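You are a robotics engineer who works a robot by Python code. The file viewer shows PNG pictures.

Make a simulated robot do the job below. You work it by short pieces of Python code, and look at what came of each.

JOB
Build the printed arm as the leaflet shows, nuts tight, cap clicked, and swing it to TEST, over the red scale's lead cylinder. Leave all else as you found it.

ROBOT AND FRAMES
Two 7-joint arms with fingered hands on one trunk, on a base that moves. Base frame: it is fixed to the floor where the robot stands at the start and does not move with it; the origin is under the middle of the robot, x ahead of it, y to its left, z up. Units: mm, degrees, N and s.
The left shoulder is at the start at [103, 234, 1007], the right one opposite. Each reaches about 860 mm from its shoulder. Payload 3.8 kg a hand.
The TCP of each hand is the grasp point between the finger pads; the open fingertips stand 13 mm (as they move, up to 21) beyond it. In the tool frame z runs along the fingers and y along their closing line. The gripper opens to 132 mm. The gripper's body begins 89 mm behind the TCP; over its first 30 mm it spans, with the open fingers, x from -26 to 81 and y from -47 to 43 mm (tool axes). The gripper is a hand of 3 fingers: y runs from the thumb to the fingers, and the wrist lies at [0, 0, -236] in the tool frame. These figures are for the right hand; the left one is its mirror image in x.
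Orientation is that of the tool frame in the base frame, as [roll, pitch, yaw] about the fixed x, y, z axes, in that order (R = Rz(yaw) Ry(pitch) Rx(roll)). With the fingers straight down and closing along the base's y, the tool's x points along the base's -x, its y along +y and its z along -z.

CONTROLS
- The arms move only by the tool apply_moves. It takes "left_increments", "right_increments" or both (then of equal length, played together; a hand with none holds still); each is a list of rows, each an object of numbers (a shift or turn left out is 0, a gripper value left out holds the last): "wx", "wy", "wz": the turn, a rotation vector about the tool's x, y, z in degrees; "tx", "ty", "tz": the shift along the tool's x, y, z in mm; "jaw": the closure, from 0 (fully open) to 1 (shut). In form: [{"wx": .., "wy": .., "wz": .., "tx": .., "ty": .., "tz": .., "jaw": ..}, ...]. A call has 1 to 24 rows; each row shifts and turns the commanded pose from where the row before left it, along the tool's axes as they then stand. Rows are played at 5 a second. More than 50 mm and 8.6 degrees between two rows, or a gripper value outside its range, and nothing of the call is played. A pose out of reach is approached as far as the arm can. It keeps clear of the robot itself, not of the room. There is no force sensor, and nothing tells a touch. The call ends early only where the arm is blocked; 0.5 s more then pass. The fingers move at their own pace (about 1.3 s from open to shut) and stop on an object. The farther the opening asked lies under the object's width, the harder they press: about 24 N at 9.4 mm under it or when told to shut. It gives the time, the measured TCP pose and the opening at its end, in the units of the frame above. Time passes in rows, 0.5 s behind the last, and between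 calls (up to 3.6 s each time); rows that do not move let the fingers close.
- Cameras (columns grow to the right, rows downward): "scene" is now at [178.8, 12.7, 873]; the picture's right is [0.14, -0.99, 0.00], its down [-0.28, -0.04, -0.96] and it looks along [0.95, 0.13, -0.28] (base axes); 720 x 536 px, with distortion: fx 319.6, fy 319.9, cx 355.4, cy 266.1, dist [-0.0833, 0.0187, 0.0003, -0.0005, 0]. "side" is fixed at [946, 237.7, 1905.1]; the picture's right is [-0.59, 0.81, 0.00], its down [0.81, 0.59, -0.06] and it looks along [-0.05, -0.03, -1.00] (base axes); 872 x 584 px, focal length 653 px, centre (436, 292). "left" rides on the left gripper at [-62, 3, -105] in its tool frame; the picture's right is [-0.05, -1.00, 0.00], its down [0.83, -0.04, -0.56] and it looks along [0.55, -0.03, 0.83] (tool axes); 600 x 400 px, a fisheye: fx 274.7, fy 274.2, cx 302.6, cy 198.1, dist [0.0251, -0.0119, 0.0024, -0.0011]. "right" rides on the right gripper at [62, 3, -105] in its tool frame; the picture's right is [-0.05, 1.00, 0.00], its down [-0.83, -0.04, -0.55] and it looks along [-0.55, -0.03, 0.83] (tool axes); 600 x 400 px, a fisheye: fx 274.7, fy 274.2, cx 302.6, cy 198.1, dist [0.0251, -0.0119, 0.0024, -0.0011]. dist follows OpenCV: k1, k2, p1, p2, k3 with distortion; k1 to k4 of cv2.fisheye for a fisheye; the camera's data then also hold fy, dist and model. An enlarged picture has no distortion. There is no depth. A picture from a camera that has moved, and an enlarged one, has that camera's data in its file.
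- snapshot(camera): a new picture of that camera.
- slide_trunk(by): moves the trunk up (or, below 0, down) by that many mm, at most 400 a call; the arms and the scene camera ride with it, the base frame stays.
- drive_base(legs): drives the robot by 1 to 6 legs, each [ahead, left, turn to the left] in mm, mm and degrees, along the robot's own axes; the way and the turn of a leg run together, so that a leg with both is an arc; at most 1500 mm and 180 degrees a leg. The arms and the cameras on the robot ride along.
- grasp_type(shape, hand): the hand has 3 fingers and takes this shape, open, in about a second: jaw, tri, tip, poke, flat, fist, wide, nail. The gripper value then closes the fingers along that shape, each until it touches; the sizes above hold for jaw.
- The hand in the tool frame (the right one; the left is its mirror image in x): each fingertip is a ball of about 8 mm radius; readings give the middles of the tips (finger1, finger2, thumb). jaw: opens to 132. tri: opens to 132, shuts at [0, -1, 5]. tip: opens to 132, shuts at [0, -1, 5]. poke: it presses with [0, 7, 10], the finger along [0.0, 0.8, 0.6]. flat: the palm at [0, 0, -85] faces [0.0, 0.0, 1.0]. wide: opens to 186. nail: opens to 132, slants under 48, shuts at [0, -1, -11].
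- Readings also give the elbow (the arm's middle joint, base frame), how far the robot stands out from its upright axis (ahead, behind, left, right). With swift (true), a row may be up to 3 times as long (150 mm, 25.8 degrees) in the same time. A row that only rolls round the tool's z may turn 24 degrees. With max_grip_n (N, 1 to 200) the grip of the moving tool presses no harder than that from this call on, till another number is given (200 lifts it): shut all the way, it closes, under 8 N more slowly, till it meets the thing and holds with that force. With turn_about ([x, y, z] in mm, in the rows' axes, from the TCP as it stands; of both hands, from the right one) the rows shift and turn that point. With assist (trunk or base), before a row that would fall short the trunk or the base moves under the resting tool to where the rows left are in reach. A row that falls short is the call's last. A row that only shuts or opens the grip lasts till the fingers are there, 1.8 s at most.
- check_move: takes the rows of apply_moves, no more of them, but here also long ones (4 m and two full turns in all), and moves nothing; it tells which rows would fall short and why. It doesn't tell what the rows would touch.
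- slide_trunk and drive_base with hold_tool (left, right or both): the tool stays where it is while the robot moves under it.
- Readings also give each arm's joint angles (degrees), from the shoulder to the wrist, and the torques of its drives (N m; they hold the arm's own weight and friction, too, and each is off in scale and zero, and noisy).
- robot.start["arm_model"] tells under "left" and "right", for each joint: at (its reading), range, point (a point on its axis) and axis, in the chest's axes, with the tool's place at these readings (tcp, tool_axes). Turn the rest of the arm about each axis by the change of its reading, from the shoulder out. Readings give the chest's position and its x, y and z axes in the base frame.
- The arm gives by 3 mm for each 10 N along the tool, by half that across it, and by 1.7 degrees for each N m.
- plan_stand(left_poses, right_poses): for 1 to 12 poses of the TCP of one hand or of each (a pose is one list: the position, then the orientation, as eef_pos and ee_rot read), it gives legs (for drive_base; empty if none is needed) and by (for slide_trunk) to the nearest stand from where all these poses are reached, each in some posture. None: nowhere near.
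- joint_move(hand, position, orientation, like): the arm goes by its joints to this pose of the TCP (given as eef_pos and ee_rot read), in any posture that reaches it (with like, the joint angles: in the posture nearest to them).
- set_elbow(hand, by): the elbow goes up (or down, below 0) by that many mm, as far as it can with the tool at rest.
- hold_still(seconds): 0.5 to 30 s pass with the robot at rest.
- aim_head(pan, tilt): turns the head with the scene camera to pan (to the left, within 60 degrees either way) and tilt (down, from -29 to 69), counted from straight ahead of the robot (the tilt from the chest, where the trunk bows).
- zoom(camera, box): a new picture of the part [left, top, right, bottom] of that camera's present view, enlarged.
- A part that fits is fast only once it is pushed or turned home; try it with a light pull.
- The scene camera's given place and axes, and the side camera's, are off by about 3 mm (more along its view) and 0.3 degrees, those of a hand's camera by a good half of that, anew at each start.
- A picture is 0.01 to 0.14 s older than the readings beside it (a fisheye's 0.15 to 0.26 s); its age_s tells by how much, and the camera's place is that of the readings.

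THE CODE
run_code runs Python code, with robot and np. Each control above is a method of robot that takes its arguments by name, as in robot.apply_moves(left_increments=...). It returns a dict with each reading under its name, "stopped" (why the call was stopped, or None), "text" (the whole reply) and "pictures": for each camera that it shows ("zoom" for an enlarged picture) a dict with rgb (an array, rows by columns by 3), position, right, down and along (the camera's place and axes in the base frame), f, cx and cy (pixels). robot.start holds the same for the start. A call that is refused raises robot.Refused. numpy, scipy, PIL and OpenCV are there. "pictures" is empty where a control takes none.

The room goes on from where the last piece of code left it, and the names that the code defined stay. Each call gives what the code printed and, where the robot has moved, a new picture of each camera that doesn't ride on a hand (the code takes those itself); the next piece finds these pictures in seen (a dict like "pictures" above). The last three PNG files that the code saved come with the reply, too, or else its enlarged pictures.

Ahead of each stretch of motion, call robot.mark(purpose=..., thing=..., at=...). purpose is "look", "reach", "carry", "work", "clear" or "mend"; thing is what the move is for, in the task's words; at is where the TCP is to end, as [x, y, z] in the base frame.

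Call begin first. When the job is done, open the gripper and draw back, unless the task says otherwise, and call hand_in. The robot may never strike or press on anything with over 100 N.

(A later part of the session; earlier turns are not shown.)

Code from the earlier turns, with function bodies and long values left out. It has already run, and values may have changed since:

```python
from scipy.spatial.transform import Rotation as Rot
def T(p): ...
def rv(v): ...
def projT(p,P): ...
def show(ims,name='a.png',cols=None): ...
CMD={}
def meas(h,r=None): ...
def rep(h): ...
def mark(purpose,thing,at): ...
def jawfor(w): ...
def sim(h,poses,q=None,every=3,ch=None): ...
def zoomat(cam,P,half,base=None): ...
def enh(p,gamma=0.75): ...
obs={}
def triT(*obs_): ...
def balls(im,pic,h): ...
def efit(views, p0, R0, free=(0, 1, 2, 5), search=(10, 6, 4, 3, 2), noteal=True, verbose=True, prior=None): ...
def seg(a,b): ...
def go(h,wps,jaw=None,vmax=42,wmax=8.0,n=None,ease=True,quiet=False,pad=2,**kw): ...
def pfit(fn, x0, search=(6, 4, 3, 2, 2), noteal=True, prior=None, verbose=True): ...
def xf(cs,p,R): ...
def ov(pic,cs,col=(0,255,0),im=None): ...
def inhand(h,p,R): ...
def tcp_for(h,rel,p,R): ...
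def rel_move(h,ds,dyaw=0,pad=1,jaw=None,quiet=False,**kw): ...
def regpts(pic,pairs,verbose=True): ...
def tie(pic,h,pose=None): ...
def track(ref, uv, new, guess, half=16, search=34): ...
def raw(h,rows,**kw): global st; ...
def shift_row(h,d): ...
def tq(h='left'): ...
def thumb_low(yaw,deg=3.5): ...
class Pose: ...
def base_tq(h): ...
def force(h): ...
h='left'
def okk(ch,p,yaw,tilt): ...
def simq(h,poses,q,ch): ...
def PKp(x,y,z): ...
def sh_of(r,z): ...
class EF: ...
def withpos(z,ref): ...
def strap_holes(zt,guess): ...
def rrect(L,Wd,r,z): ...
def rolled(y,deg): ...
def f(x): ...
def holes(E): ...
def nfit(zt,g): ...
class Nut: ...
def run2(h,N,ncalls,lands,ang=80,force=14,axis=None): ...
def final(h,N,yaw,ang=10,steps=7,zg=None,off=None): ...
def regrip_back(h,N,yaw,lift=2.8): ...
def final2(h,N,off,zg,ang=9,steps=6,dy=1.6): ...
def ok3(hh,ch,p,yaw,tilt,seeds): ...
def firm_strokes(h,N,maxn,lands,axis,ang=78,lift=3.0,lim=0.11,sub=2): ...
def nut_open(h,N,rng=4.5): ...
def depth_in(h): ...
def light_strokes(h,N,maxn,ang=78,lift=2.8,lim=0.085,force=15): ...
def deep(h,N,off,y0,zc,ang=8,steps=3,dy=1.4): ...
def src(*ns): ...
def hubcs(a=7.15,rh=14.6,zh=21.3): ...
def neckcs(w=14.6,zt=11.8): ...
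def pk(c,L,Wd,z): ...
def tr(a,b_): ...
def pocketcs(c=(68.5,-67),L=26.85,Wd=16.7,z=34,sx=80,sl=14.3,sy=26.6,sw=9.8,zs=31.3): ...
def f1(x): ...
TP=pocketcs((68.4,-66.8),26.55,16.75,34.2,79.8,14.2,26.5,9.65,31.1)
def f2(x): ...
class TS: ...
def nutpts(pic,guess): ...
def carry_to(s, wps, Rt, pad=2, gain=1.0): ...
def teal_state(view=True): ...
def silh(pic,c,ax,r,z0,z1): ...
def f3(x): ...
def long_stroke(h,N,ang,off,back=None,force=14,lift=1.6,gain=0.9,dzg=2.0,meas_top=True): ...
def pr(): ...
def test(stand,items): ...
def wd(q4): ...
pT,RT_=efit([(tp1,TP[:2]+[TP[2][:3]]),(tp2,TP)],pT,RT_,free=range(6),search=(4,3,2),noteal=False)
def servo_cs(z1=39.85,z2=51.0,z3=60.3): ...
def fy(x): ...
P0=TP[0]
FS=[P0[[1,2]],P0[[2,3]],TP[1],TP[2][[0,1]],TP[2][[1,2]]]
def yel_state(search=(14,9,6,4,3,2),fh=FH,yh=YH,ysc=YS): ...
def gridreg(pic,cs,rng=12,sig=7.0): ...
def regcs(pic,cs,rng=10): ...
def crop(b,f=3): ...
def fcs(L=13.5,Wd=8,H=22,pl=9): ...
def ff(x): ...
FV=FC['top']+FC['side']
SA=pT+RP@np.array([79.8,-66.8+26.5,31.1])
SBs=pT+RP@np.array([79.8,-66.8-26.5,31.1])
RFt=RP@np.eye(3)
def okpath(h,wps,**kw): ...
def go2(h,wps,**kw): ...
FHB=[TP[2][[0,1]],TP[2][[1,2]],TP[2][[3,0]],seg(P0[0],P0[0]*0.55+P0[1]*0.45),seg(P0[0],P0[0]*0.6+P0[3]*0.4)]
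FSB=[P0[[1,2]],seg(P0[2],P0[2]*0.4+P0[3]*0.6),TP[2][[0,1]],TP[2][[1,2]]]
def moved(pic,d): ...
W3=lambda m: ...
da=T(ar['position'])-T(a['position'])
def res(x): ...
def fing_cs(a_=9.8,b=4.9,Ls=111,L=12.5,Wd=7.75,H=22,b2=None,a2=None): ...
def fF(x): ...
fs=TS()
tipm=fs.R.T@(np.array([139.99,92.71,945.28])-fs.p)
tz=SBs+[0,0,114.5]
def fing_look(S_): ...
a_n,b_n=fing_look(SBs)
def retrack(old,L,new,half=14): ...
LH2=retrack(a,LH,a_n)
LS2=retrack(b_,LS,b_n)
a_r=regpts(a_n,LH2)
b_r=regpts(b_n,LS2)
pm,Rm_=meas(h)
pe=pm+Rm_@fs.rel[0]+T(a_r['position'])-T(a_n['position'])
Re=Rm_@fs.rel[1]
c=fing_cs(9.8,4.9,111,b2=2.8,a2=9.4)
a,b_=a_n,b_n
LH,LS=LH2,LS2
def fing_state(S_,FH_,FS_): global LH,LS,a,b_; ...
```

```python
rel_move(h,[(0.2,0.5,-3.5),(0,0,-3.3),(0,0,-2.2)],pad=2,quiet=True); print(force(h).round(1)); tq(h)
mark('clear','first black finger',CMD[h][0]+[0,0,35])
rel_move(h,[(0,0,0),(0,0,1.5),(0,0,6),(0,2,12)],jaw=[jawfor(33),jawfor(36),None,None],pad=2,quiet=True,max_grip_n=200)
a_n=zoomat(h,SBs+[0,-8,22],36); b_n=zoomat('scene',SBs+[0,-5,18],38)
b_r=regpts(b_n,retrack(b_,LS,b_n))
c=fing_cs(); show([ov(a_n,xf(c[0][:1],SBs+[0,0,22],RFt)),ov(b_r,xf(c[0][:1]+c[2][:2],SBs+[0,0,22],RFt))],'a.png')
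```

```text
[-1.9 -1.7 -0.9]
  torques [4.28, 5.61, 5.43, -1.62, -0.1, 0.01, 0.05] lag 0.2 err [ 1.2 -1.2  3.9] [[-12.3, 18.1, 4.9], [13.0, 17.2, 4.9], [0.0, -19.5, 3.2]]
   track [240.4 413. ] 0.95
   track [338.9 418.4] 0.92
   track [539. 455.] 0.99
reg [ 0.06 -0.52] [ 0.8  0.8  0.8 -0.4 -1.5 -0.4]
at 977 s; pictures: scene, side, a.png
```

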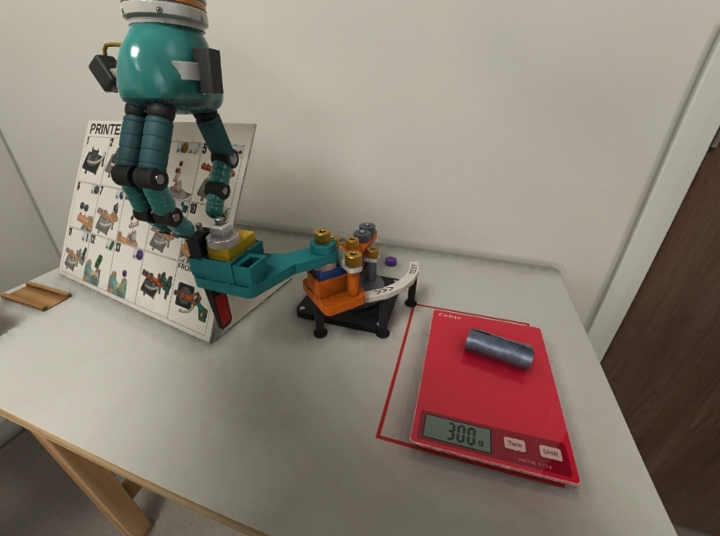

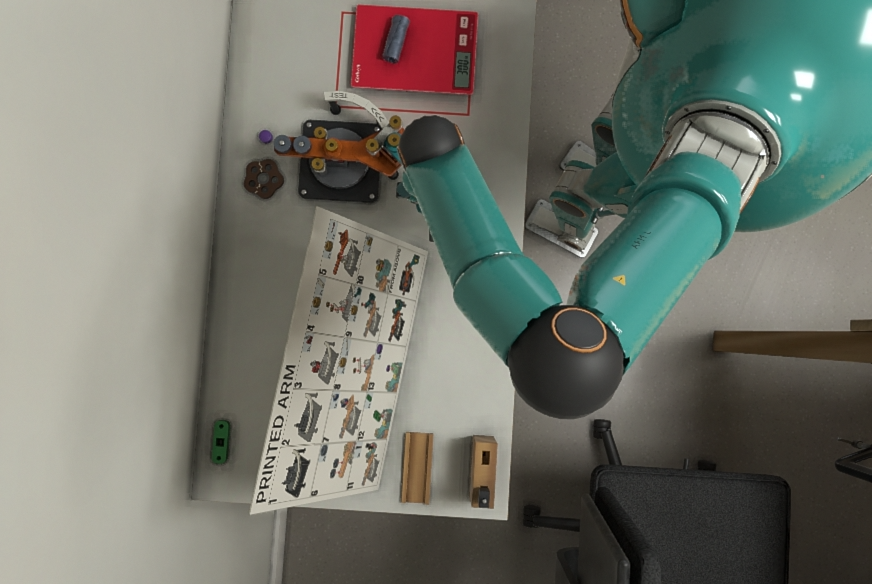

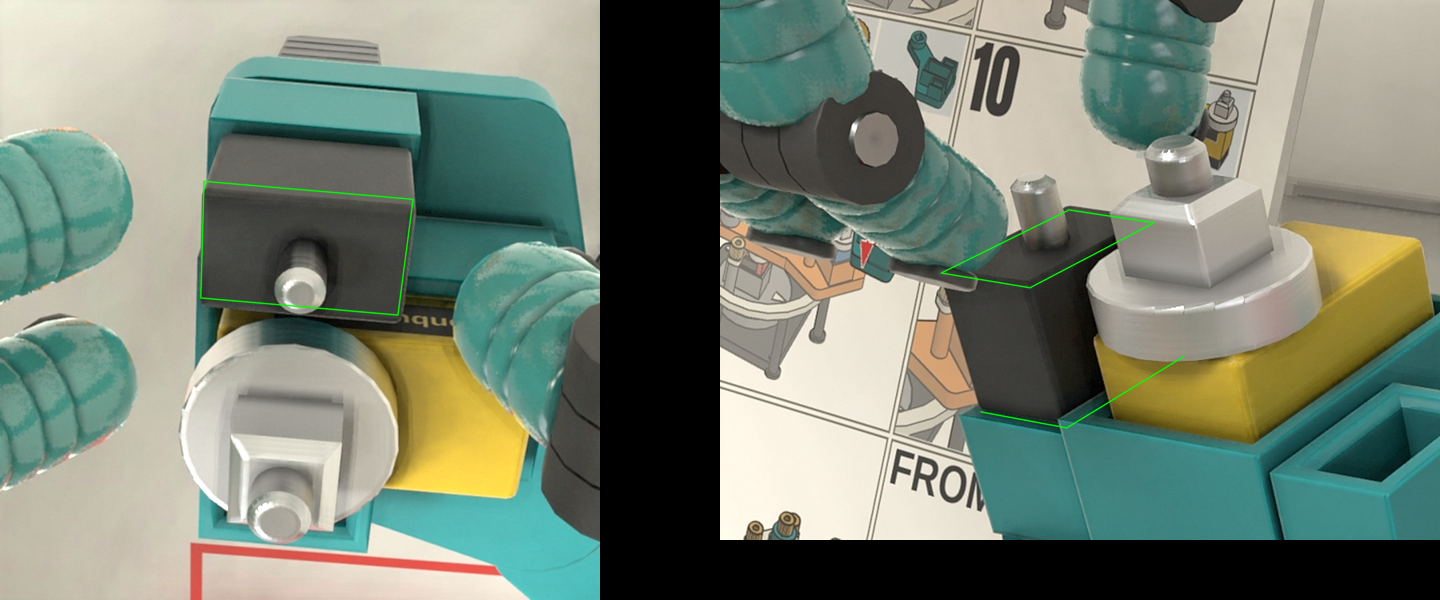

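```python
F2=np.array([51.5,541.2,877.6]); tl2=thumb_low(180,2.5)
mark('reach','second black finger',F2)
wps=[(CMD[h][0]+[2,14,14],92,(0,2.8)),([155,230,965],120,(0,3)),([135,410,945],155,(-1.5,2)),([66,526,922],177,tl2),(F2+[0,0,28],180,tl2)]
ok,poses=okpath(h,wps); q=sim(h,poses,every=3)
if ok:
    go2(h,wps,pad=3,jaw=[None,None,jawfor(38)])
    a=zoomat(h,F2+[0,0,-12],42); obs['fing5']=a
    p,R=efit([(a,FV)],F2,rv([0,0,270.]),free=(0,1,5),search=(14,9,6,4,2))
    show([balls(ov(a,xf(FV,p,R)),a,h)],'a.png')
```

```text
14 every row is in reach
0 [148. 112. 973.] [ 10. 132. -21. 134. -63.  52.  58.] 0.0 elb [   9.  299. 1387.] clr 241.0
3 [155. 208. 967.] [ 18. 140. -47. 129. -54.  44.  53.] 0.0 elb [ -28.  291. 1414.] clr 238.0
6 [149. 319. 957.] [ 22. 141. -69. 118. -43.  41.  47.] 0.0 elb [ -43.  302. 1411.] clr 247.0
9 [127. 436. 942.] [ 28. 137. -89. 102. -29.  43.  40.] 0.0 elb [ -46.  327. 1387.] clr 272.0
12 [ 61. 532. 918.] [  38.  132. -116.   87.  -12.   44.   29.] 0.0 elb [ -52.  353. 1356.] clr 336.0
13 [ 52. 541. 906.] [  40.  130. -120.   86.   -9.   43.   27.] 0.0 elb [ -48.  358. 1347.] clr 342.0
14 every row is in reach
left p [ 49.7 541.1 905.2] yaw -179.7 zax [ 0.   -0.05 -1.  ] err [-1.8 -0.1 -0.4] [-0.2 -0.   0.3] w 37.3 t 980.1 stopped None
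   q [40.6, 130.1, -120.5, 85.3, -9.2, 43.7, 27.9] elb [ -49.  359. 1348.] tips [[-12.1, 25.5, 4.8], [11.4, 27.2, 5.3], [0.5, -28.1, 4.3]]
fit [ 51.58 541.33 877.6 ] yaw -89.61 tilt [0. 0.] n 170 / 214 med 0.33
at 980 s; pictures: scene, side, a.png
```

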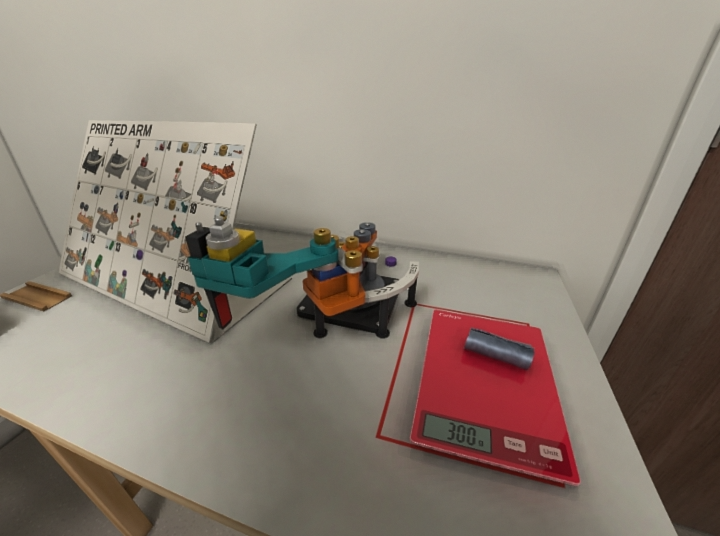

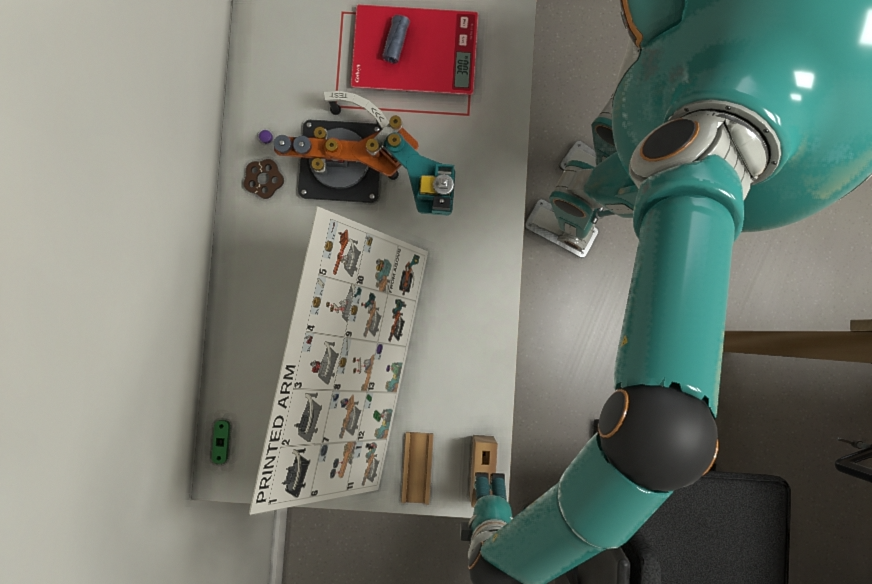

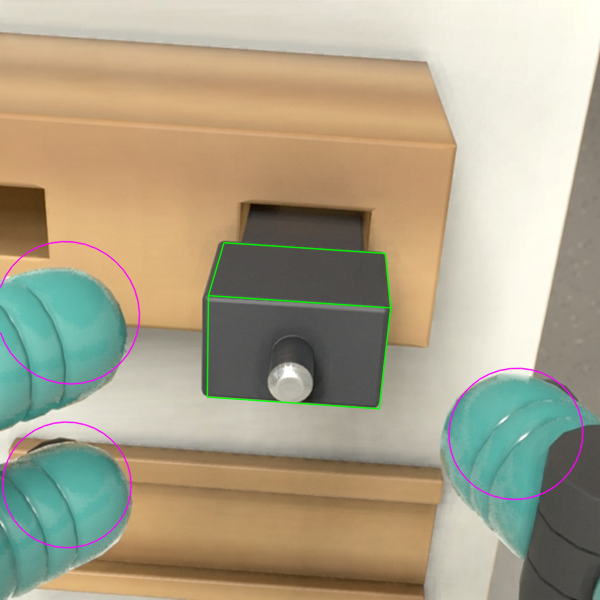

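```python
F2=np.array([51.6,541.1,877.6]); y2=180.3
go(h,[(F2+[0.8,0,13],y2,tl2),(F2+[0.8,0,2.0],y2,tl2)],vmax=14,quiet=True,jaw=[jawfor(34)])
e=meas(h)[0]-CMD[h][0]; a=tie(zoomat(h,F2+[0,0,-8],36),h,CMD[h])
p,R=efit([(a,FV)],F2-e,rv([0,0,270.3]),free=(0,1),search=(12,8,5,3,2)); p2,R2=efit([(a,FV)],p,R,free=(0,1,2),search=(4,3,2)); print(e)
im0=ov(a,xf(FV,p2,R2)); pp=0.5*(p+p2); d=pp+[0,0,0.0]-CMD[h][0]; print(d); assert np.linalg.norm(d[:2])<3
raw(h,[shift_row(h,d),dict(tz=0.0),dict(jaw=1.0),dict(tz=0.0)],max_grip_n=9); rep(h)
a=tie(zoomat(h,F2+[0,0,-8],36),h,CMD[h])
p,R=efit([(a,FV)],pp,R2,free=(0,1,2,5),search=(8,5,3,2)); print(CMD[h][1].T@(p-CMD[h][0]))
show([im0,ov(a,xf(FV,p,R))],'a.png')
```

```text
fit [ 50.69 540.89 876.7 ] yaw -89.70 tilt [0. 0.] n 200 / 214 med 0.40
fit [ 50.72 540.89 876.65] yaw -89.70 tilt [0. 0.] n 199 / 214 med 0.40
[0.75 0.01 0.9 ]
[-1.7  -0.21 -2.92]
left p [ 50.8 540.4 876.7] yaw -179.8 zax [-0.   -0.05 -1.  ] err [ 0.1 -0.5  0. ] [-0.2  0.1 -0.1] w 22.0 t 983.1 stopped None
   q [42.8, 126.3, -124.8, 84.4, -5.7, 40.7, 25.3] elb [ -36.  367. 1329.] tips [[-12.0, 19.3, 5.1], [11.6, 18.7, 4.8], [-0.1, -18.2, 4.3]]
fit [ 48.53 540.42 880.  ] yaw -89.67 tilt [0. 0.] n 139 / 214 med 0.35
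[-2.18  0.6  -3.3 ]
at 983 s; pictures: scene, side, a.png
```

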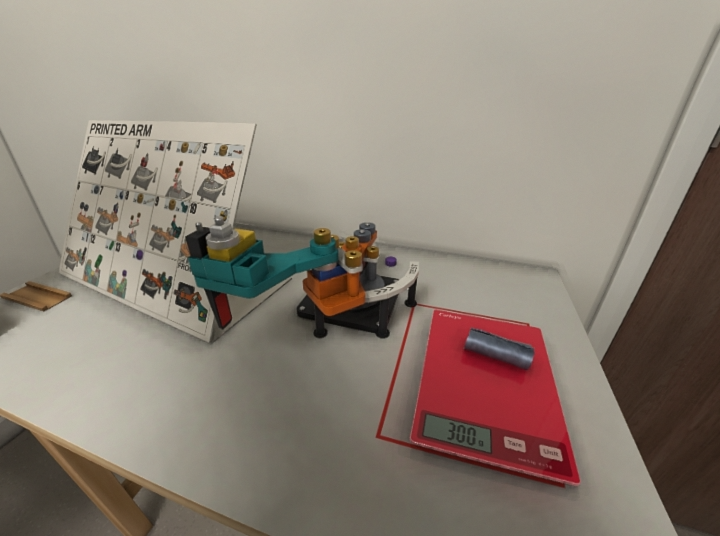

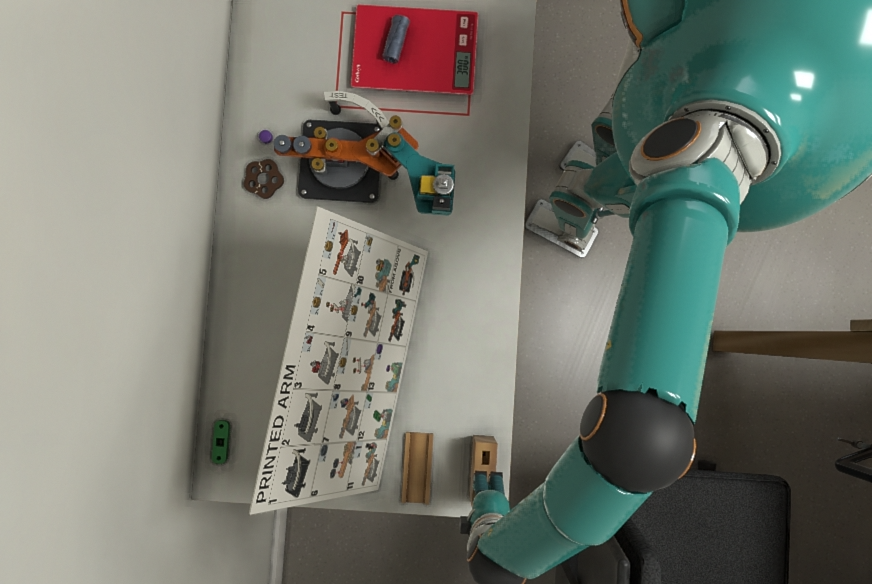

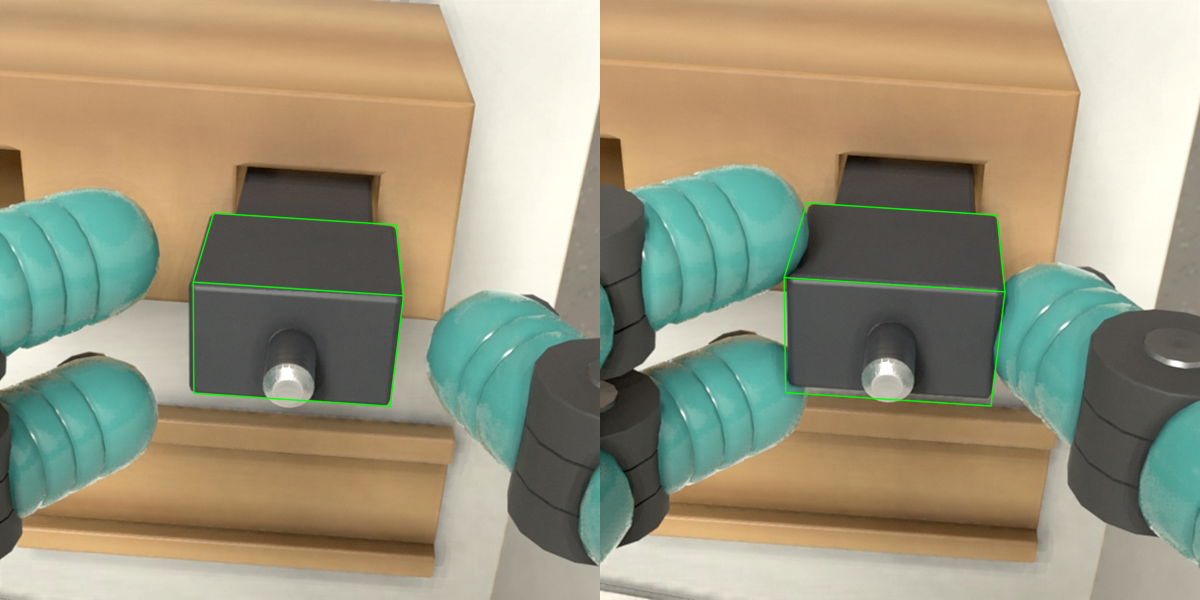

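```python
mark('carry','second black finger',SA+[0,0,22.5])
p_=CMD[h][0]; go2(h,[(p_+[0.3,0,86],y2,tl2)],vmax=13,pad=3,max_grip_n=10)
a=zoomat(h,meas(h)[0]+[0,0,-45],50); obs['fing6']=a; pm,Rm_=meas(h)
ph_,Rh_=efit([(a,FV)],pm+Rm_@np.array([0,0.5,0.7]),rv([0,0,270.3]),free=(0,1,2,5),search=(8,5,3,2))
show([ov(a,xf(FV,ph_,Rh_),im=enh(a,0.55))],'a.png')
```

```text
8 every row is in reach
left p [ 52.1 540.9 963.7] yaw -179.7 zax [-0.   -0.05 -1.  ] err [1.1 0.1 1. ] [-0.2  0.1  0. ] w 21.1 t 985.4 stopped None
   q [37.1, 137.1, -113.4, 85.6, -13.5, 50.9, 31.2] elb [ -68.  345. 1375.] tips [[-12.2, 17.2, 4.9], [11.4, 17.0, 4.5], [-0.1, -18.2, 4.3]]
fit [ 50.16 540.82 967.16] yaw -89.71 tilt [0. 0.] n 134 / 214 med 0.35
at 985 s; pictures: scene, side, a.png
```

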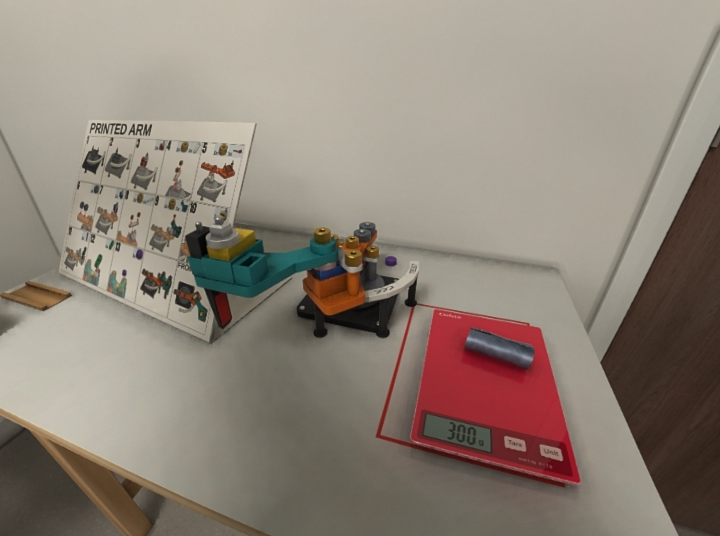

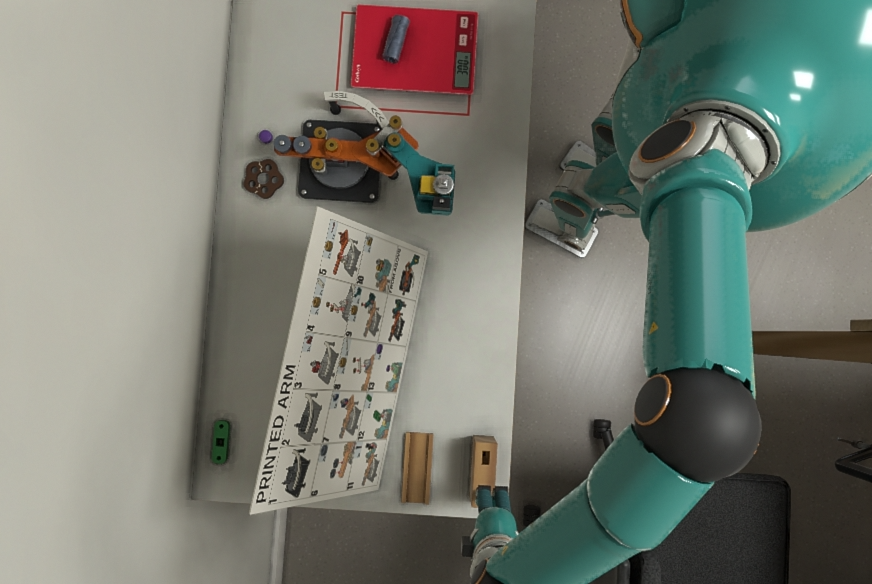

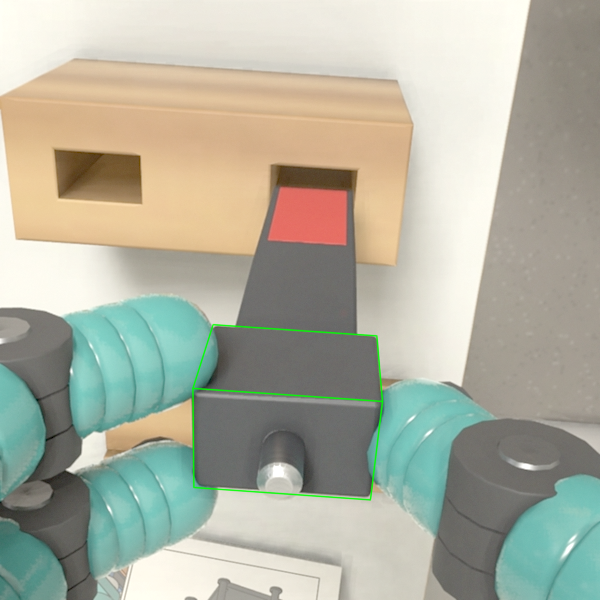

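```python
relF=(np.array([-0.4,0.4,-0.4]),Rm_.T@rv([0,0,270.3]))
w1=tcp_for(h,relF,SA+[0,-0.5,140],RFt); print(w1)
wps=[([88,530,968],175,(-2.5,1)),([155,440,976],155,(-2,2)),([180,280,1022],125,(-1,3)),([185,135,1063],100,(0,3)),([178,58,1064],92,w1[2]),w1]
ok,poses=okpath(h,wps,vmax=32); q=sim(h,poses,every=3)
if ok:
    go2(h,wps,vmax=32,pad=3)
    a=zoomat(h,SA+[0,0,25],36); b_=zoomat('scene',SA+[0,0,22],38); b2=zoomat('scene',SA+[0,0,120],38); a2=zoomat(h,meas(h)[0]+[0,0,-12],30)
    show([enh(a,0.55),enh(b_,0.55),enh(a2,0.55),enh(b2,0.55)],'a.png',cols=2)
```

```text
(array([ 146.26,   40.88, 1059.73]), np.float64(89.13488419554568), array([0.03, 3.13]))
20 every row is in reach
0 [ 68. 538. 965.] [  36.  136. -111.   85.  -15.   51.   32.] 0.0 elb [ -62.  343. 1375.] clr 351.0
3 [137. 480. 973.] [ 32. 136. -93.  90. -26.  53.  37.] 0.0 elb [ -47.  335. 1380.] clr 288.0
6 [166. 393. 986.] [ 29. 139. -78. 102. -37.  52.  40.] 0.0 elb [ -51.  319. 1399.] clr 265.0
9 [ 178.  306. 1014.] [ 29. 143. -63. 113. -42.  55.  42.] 0.0 elb [ -58.  304. 1416.] clr 270.0
12 [ 183.  218. 1044.] [ 28. 143. -47. 120. -45.  60.  44.] 0.0 elb [ -56.  296. 1422.] clr 286.0
15 [ 185.  127. 1063.] [ 20. 139. -23. 122. -47.  66.  49.] 0.0 elb [ -25.  289. 1416.] clr 297.0
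18 [ 159.   45. 1062.] [  5. 141.   0. 126. -43.  62.  53.] 0.0 elb [   1.  251. 1429.] clr 319.0
19 [ 146.   41. 1060.] [  6. 142.   0. 129. -43.  61.  55.] 0.0 elb [  -4.  252. 1432.] clr 324.0
20 every row is in reach
left p [ 147.    41.7 1063.5] yaw 89.3 zax [-0.06 -0.01 -1.  ] err [0.7 0.8 3.8] [-0.6  0.2  0.2] w 21.0 t 990.1 stopped None
   q [1.9, 127.1, 12.2, 127.5, -53.4, 73.2, 64.9] elb [  23.  301. 1376.] tips [[-12.2, 17.2, 4.9], [11.4, 17.0, 4.5], [-0.1, -18.2, 4.3]]
at 990 s; pictures: scene, side, a.png
```

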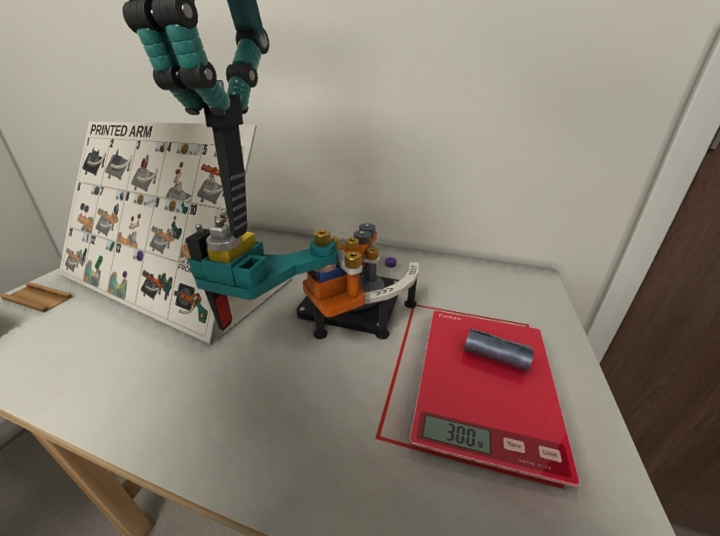

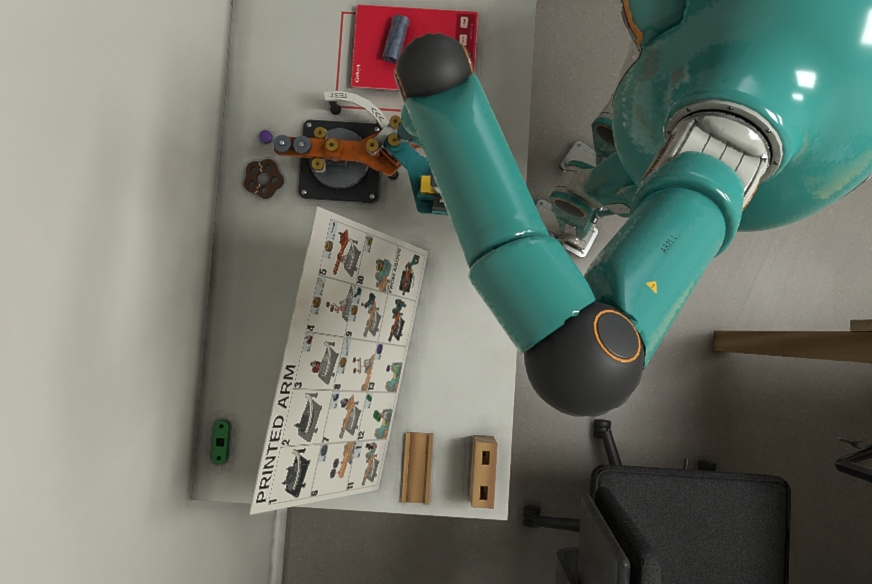

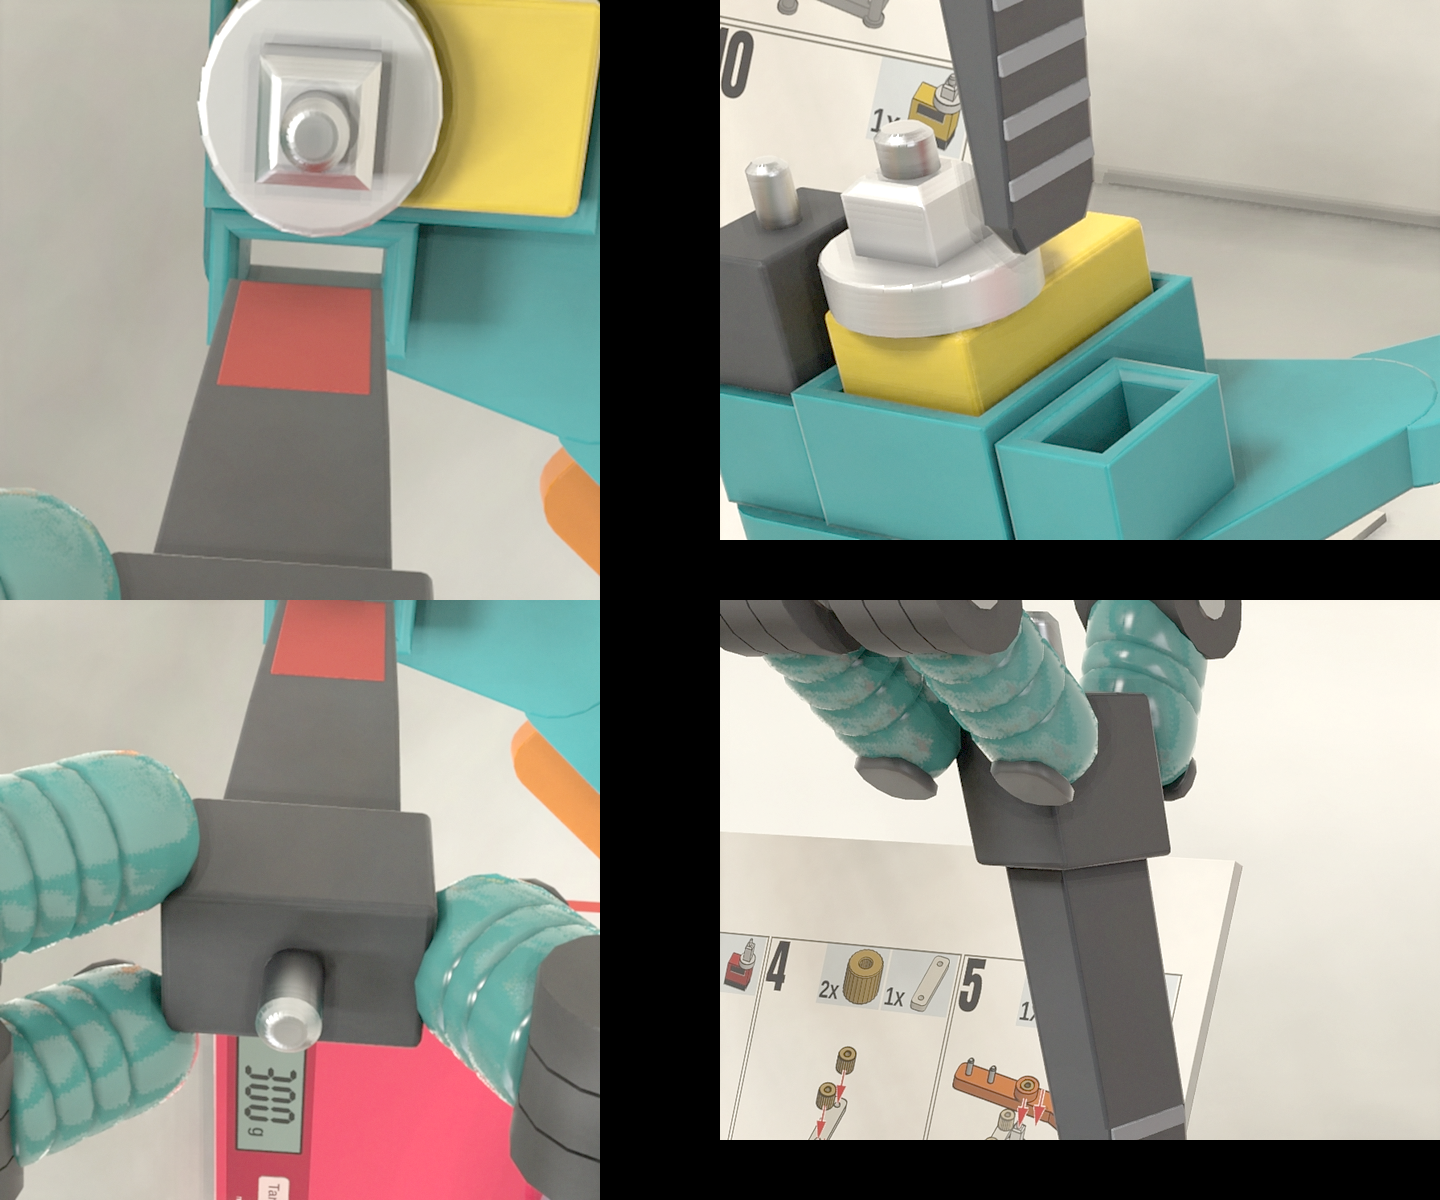

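```python
LS=[(W3(TP[1][2]),np.array([388,464.])),(W3(TP[1][3]),np.array([499,375.])),(W3(P0[1]),np.array([74,394.])),(W3(TP[1][1]),np.array([277,445.]))]
LH=[(W3(TP[1][3]),np.array([406,357.])),(W3(TP[1][0]),np.array([419,225.]))]
br=regpts(b_,LS); ar=regpts(a,LH); da=T(ar['position'])-T(a['position']); db=T(br['position'])-T(b_['position']); print(da,db)
a2r=moved(a2,da); b2r=moved(b2,db)
tc,e=triT((ar,(229,280)),(br,(264,220))); hc,e2=triT((a2r,(190,198)),(b2r,(258,265))); print('tip corner',tc-SA,e,'head corner',hc-SA,e2)
def fF(x):
    c=fing_cs(x[6],x[7],111,b2=x[8],a2=x[9]); Rr=rv(x[3:6])@RFt
    return [(a2r,xf(c[0]+c[1][:2],x[:3],Rr)),(ar,xf(c[1][:2],x[:3],Rr)),(b2r,xf(c[2],x[:3],Rr)),(br,xf(c[3],x[:3],Rr))]
p0=hc+[12.5,-7.75,22]; t0=tc+[9.4,-3.5,0]; d=t0-p0; r0=[np.degrees(d[1]/111),np.degrees(-d[0]/111),0]; print(p0-SA,r0)
x=pfit(fF,[*p0,*r0,10.2,4.7,3.3,9.5],search=(6,4,3,2),prior=[0]*6+[3,3,1,3]); pf_,Rf_=x[:3],rv(x[3:6])@RFt
print('tip',(pf_+Rf_@[0,0,-114]-SA).round(2),'head',(pf_-SA).round(2))
V=fF(x); show([ov(V[1][0],V[1][1]+xf([TP[1]],pT,RT_)),ov(V[3][0],V[3][1]+xf(FS,pT,RT_)),ov(*V[0]),ov(*V[2])],'a.png',cols=2)
```

```text
reg [-0.25 -0.47] [ 0.9  1.   0.4  2.8  1.3 -2.1 -2.6 -1.6]
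reg [-1.04 -2.23] [-0.6  4.2  0.6 -4. ]
[-1.19  1.8  -1.18] [0.14 0.31 0.41]
tip corner [-9.28  8.29 33.13] [0.42 0.42] head corner [-12.28   9.87 122.8 ] [0.46 0.46]
[  0.22   2.12 144.8 ] [np.float64(1.3735307877022849), np.float64(0.050513442439912536), 0]
pfit [ 145.97   43.83 1064.93    1.57   -0.35    1.05   10.34    3.41    3.32    9.62] n 485 med 0.21
tip [-0.12  4.94 30.81] head [  0.09   2.05 144.78]
at 990 s; pictures: a.png
```

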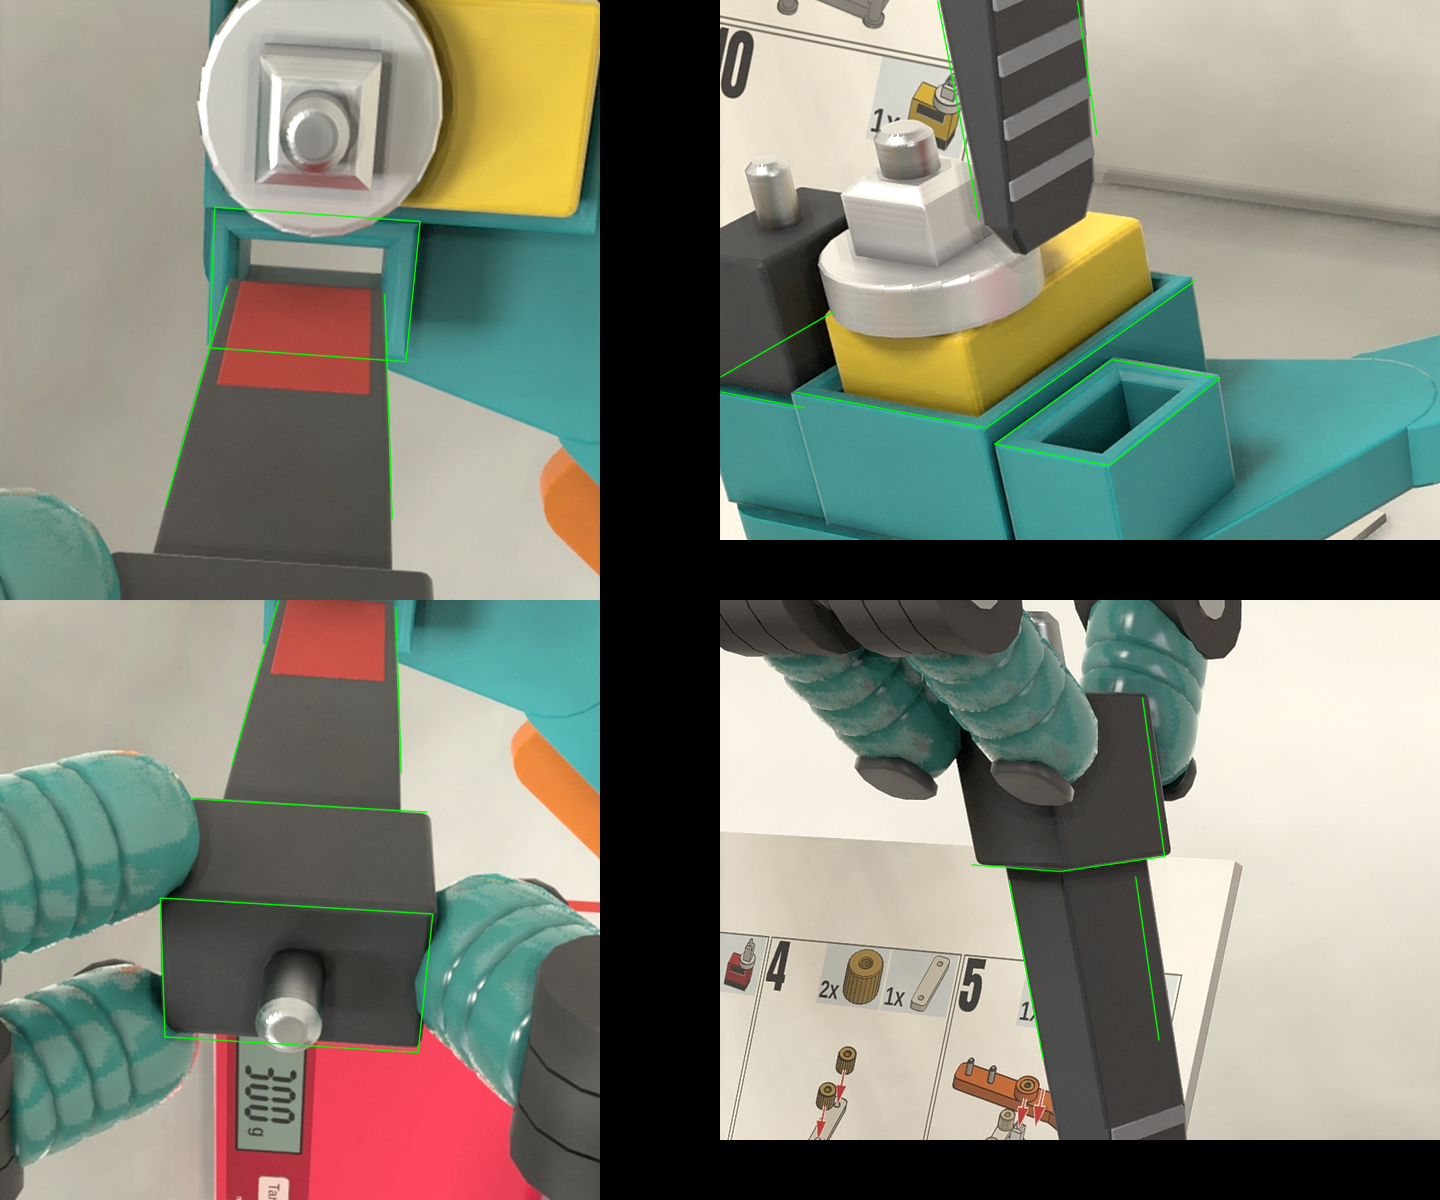

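```python
fs=TS(); fs.h=h; fs.p=SA+np.array([0.4,1.6,144.6]); fs.R=rv([0.9,0.2,0.6])@RFt; fs.rel=inhand(h,fs.p-da,fs.R)
tz=SA+[0,0,114.5]
carry_to(fs,[fs.p+[-0.2,-1.0,-3],fs.p+[-0.4,-1.6,-10],tz+[0,0,11],tz+[0,0,4]],RFt,pad=3)
def fing_look(S_):
    a=zoomat(h,S_+[0,0,14],36); b_=zoomat('scene',S_+[0,0,18],38); return a,b_
a_n,b_n=fing_look(SA); LH2=retrack(a,LH,a_n); LS2=retrack(b_,LS,b_n); a_r=regpts(a_n,LH2); b_r=regpts(b_n,LS2)
pm,Rm_=meas(h); pe=pm+Rm_@fs.rel[0]+T(a_r['position'])-T(a_n['position']); Re=Rm_@fs.rel[1]
def tipcs(): return [seg((9.6,-4.7,-70),(9.6,-4.7,-111)),seg((-9.6,-4.7,-70),(-9.6,-4.7,-111)),seg((9.6,-4.7,-111),(-9.6,-4.7,-111))],[seg((9.6,-4.7,-75),(9.6,-4.7,-111)),seg((9.6,3.8,-75),(9.6,2.7,-111)),seg((-9.6,3.8,-75),(-9.6,2.7,-111))]
c=tipcs(); print('pred head',(pe-SA).round(1),'tip',(pe+Re@[0,0,-114]-SA).round(1))
show([ov(a_r,xf(c[0],pe,Re)+xf([TP[1]],pT,RT_)),ov(b_r,xf(c[1],pe,Re)+xf(FS,pT,RT_))],'a.png')
```

```text
track [392.1 369.7] 0.74
   track [405.  237.7] 0.98
   track [383.3 439.8] 0.96
   track [495.  350.1] 0.96
   track [ 67.7 369.1] 0.99
   track [271.7 420.5] 0.96
reg [ 0.75 -1.37] [-0.5  5.8  0.4 -5.5]
reg [-0.22 -0.49] [ 1.   0.9  0.4  2.8  1.2 -2.  -2.5 -1.6]
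pred head [  1.7  -0.5 118. ] tip [ 1.  -0.5  4. ]
at 992 s; pictures: scene, side, a.png
```

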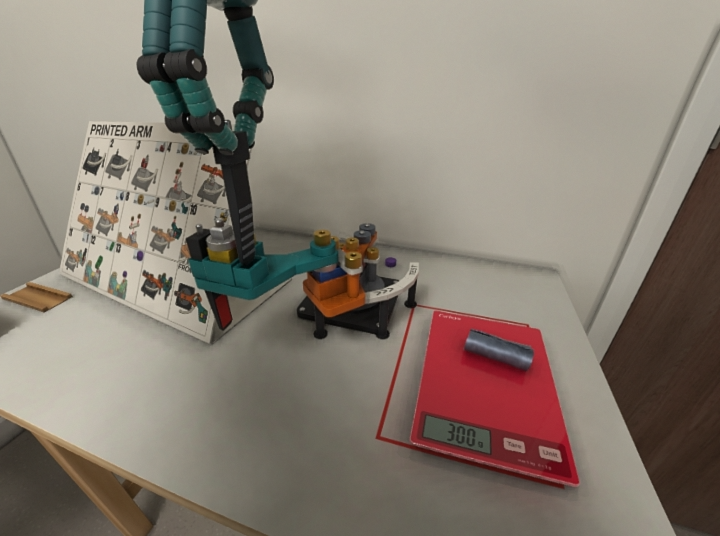

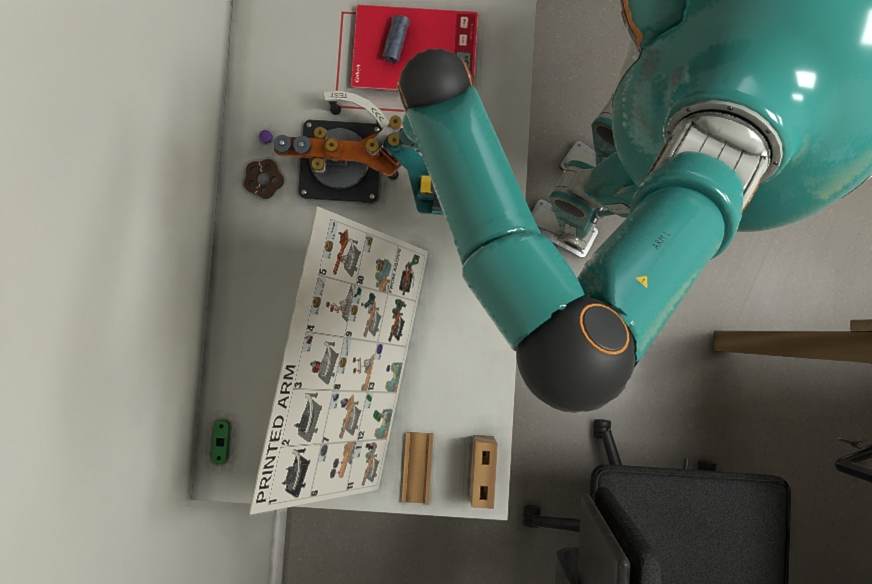

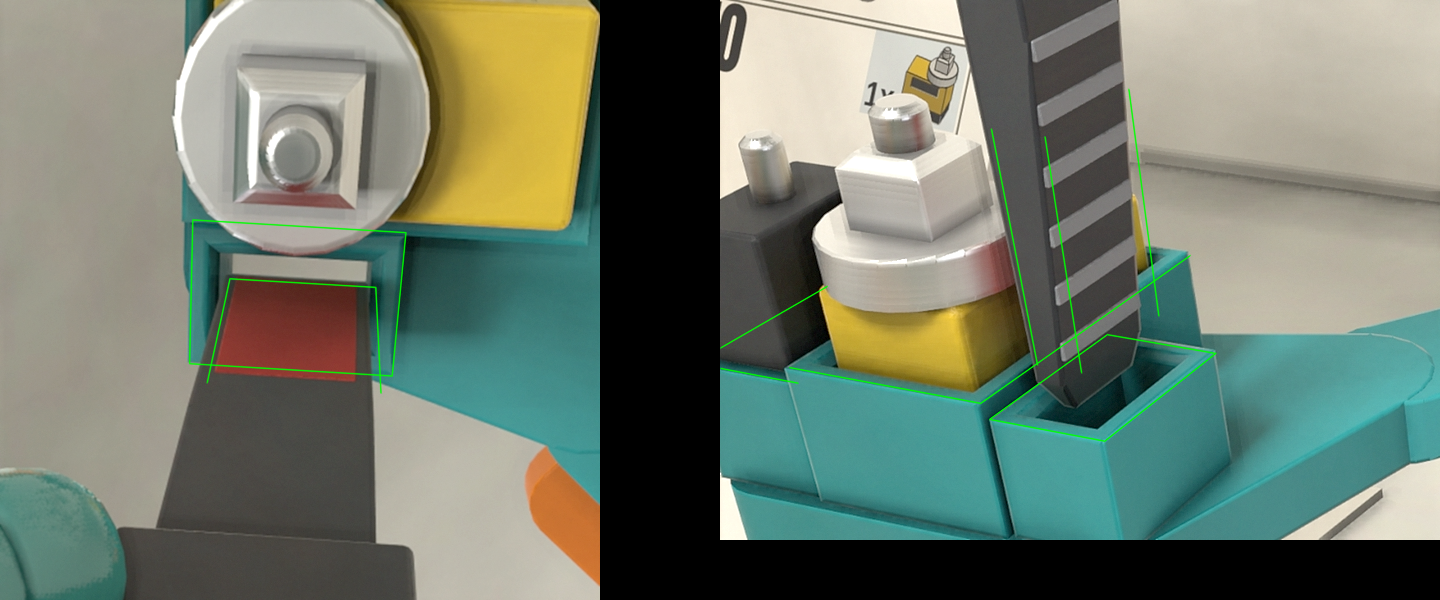

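```python
base_tq(h); a,b_=a_n,b_n; LH,LS=LH2[1:],LS2
rel_move(h,[(0,-0.2,-2.5),(0,0,-3.5),(0,0,-4),(0,0,-5),(0,0,-6),(0,0,-7),(0,0,-7),(0,0,-7)],pad=2,quiet=True); print(force(h).round(1)); tq(h)
fing_state(SA,[TP[1]],FS)
```

```text
[ 0.  -0.4 -1.6]
  torques [4.55, 4.93, 5.25, -2.66, -0.08, 0.02, 0.1] lag 0.2 err [2.4 0.6 3. ] [[-12.2, 17.2, 4.9], [11.4, 17.0, 4.5], [-0.1, -18.2, 4.3]]
   track [415.1 229.4] 0.92
   track [381.8 438.3] 0.95
   track [493.8 349.1] 0.91
   track [ 67.1 367. ] 0.99
   track [270.2 419. ] 0.98
HEAD [ 2.42 -1.34 75.16] rot [ 0.68 -0.69 -2.49] pred [ 2.8 -0.9 76.1] force [ 0.  -0.4 -1.6]
at 994 s; pictures: scene, side, a.png
```

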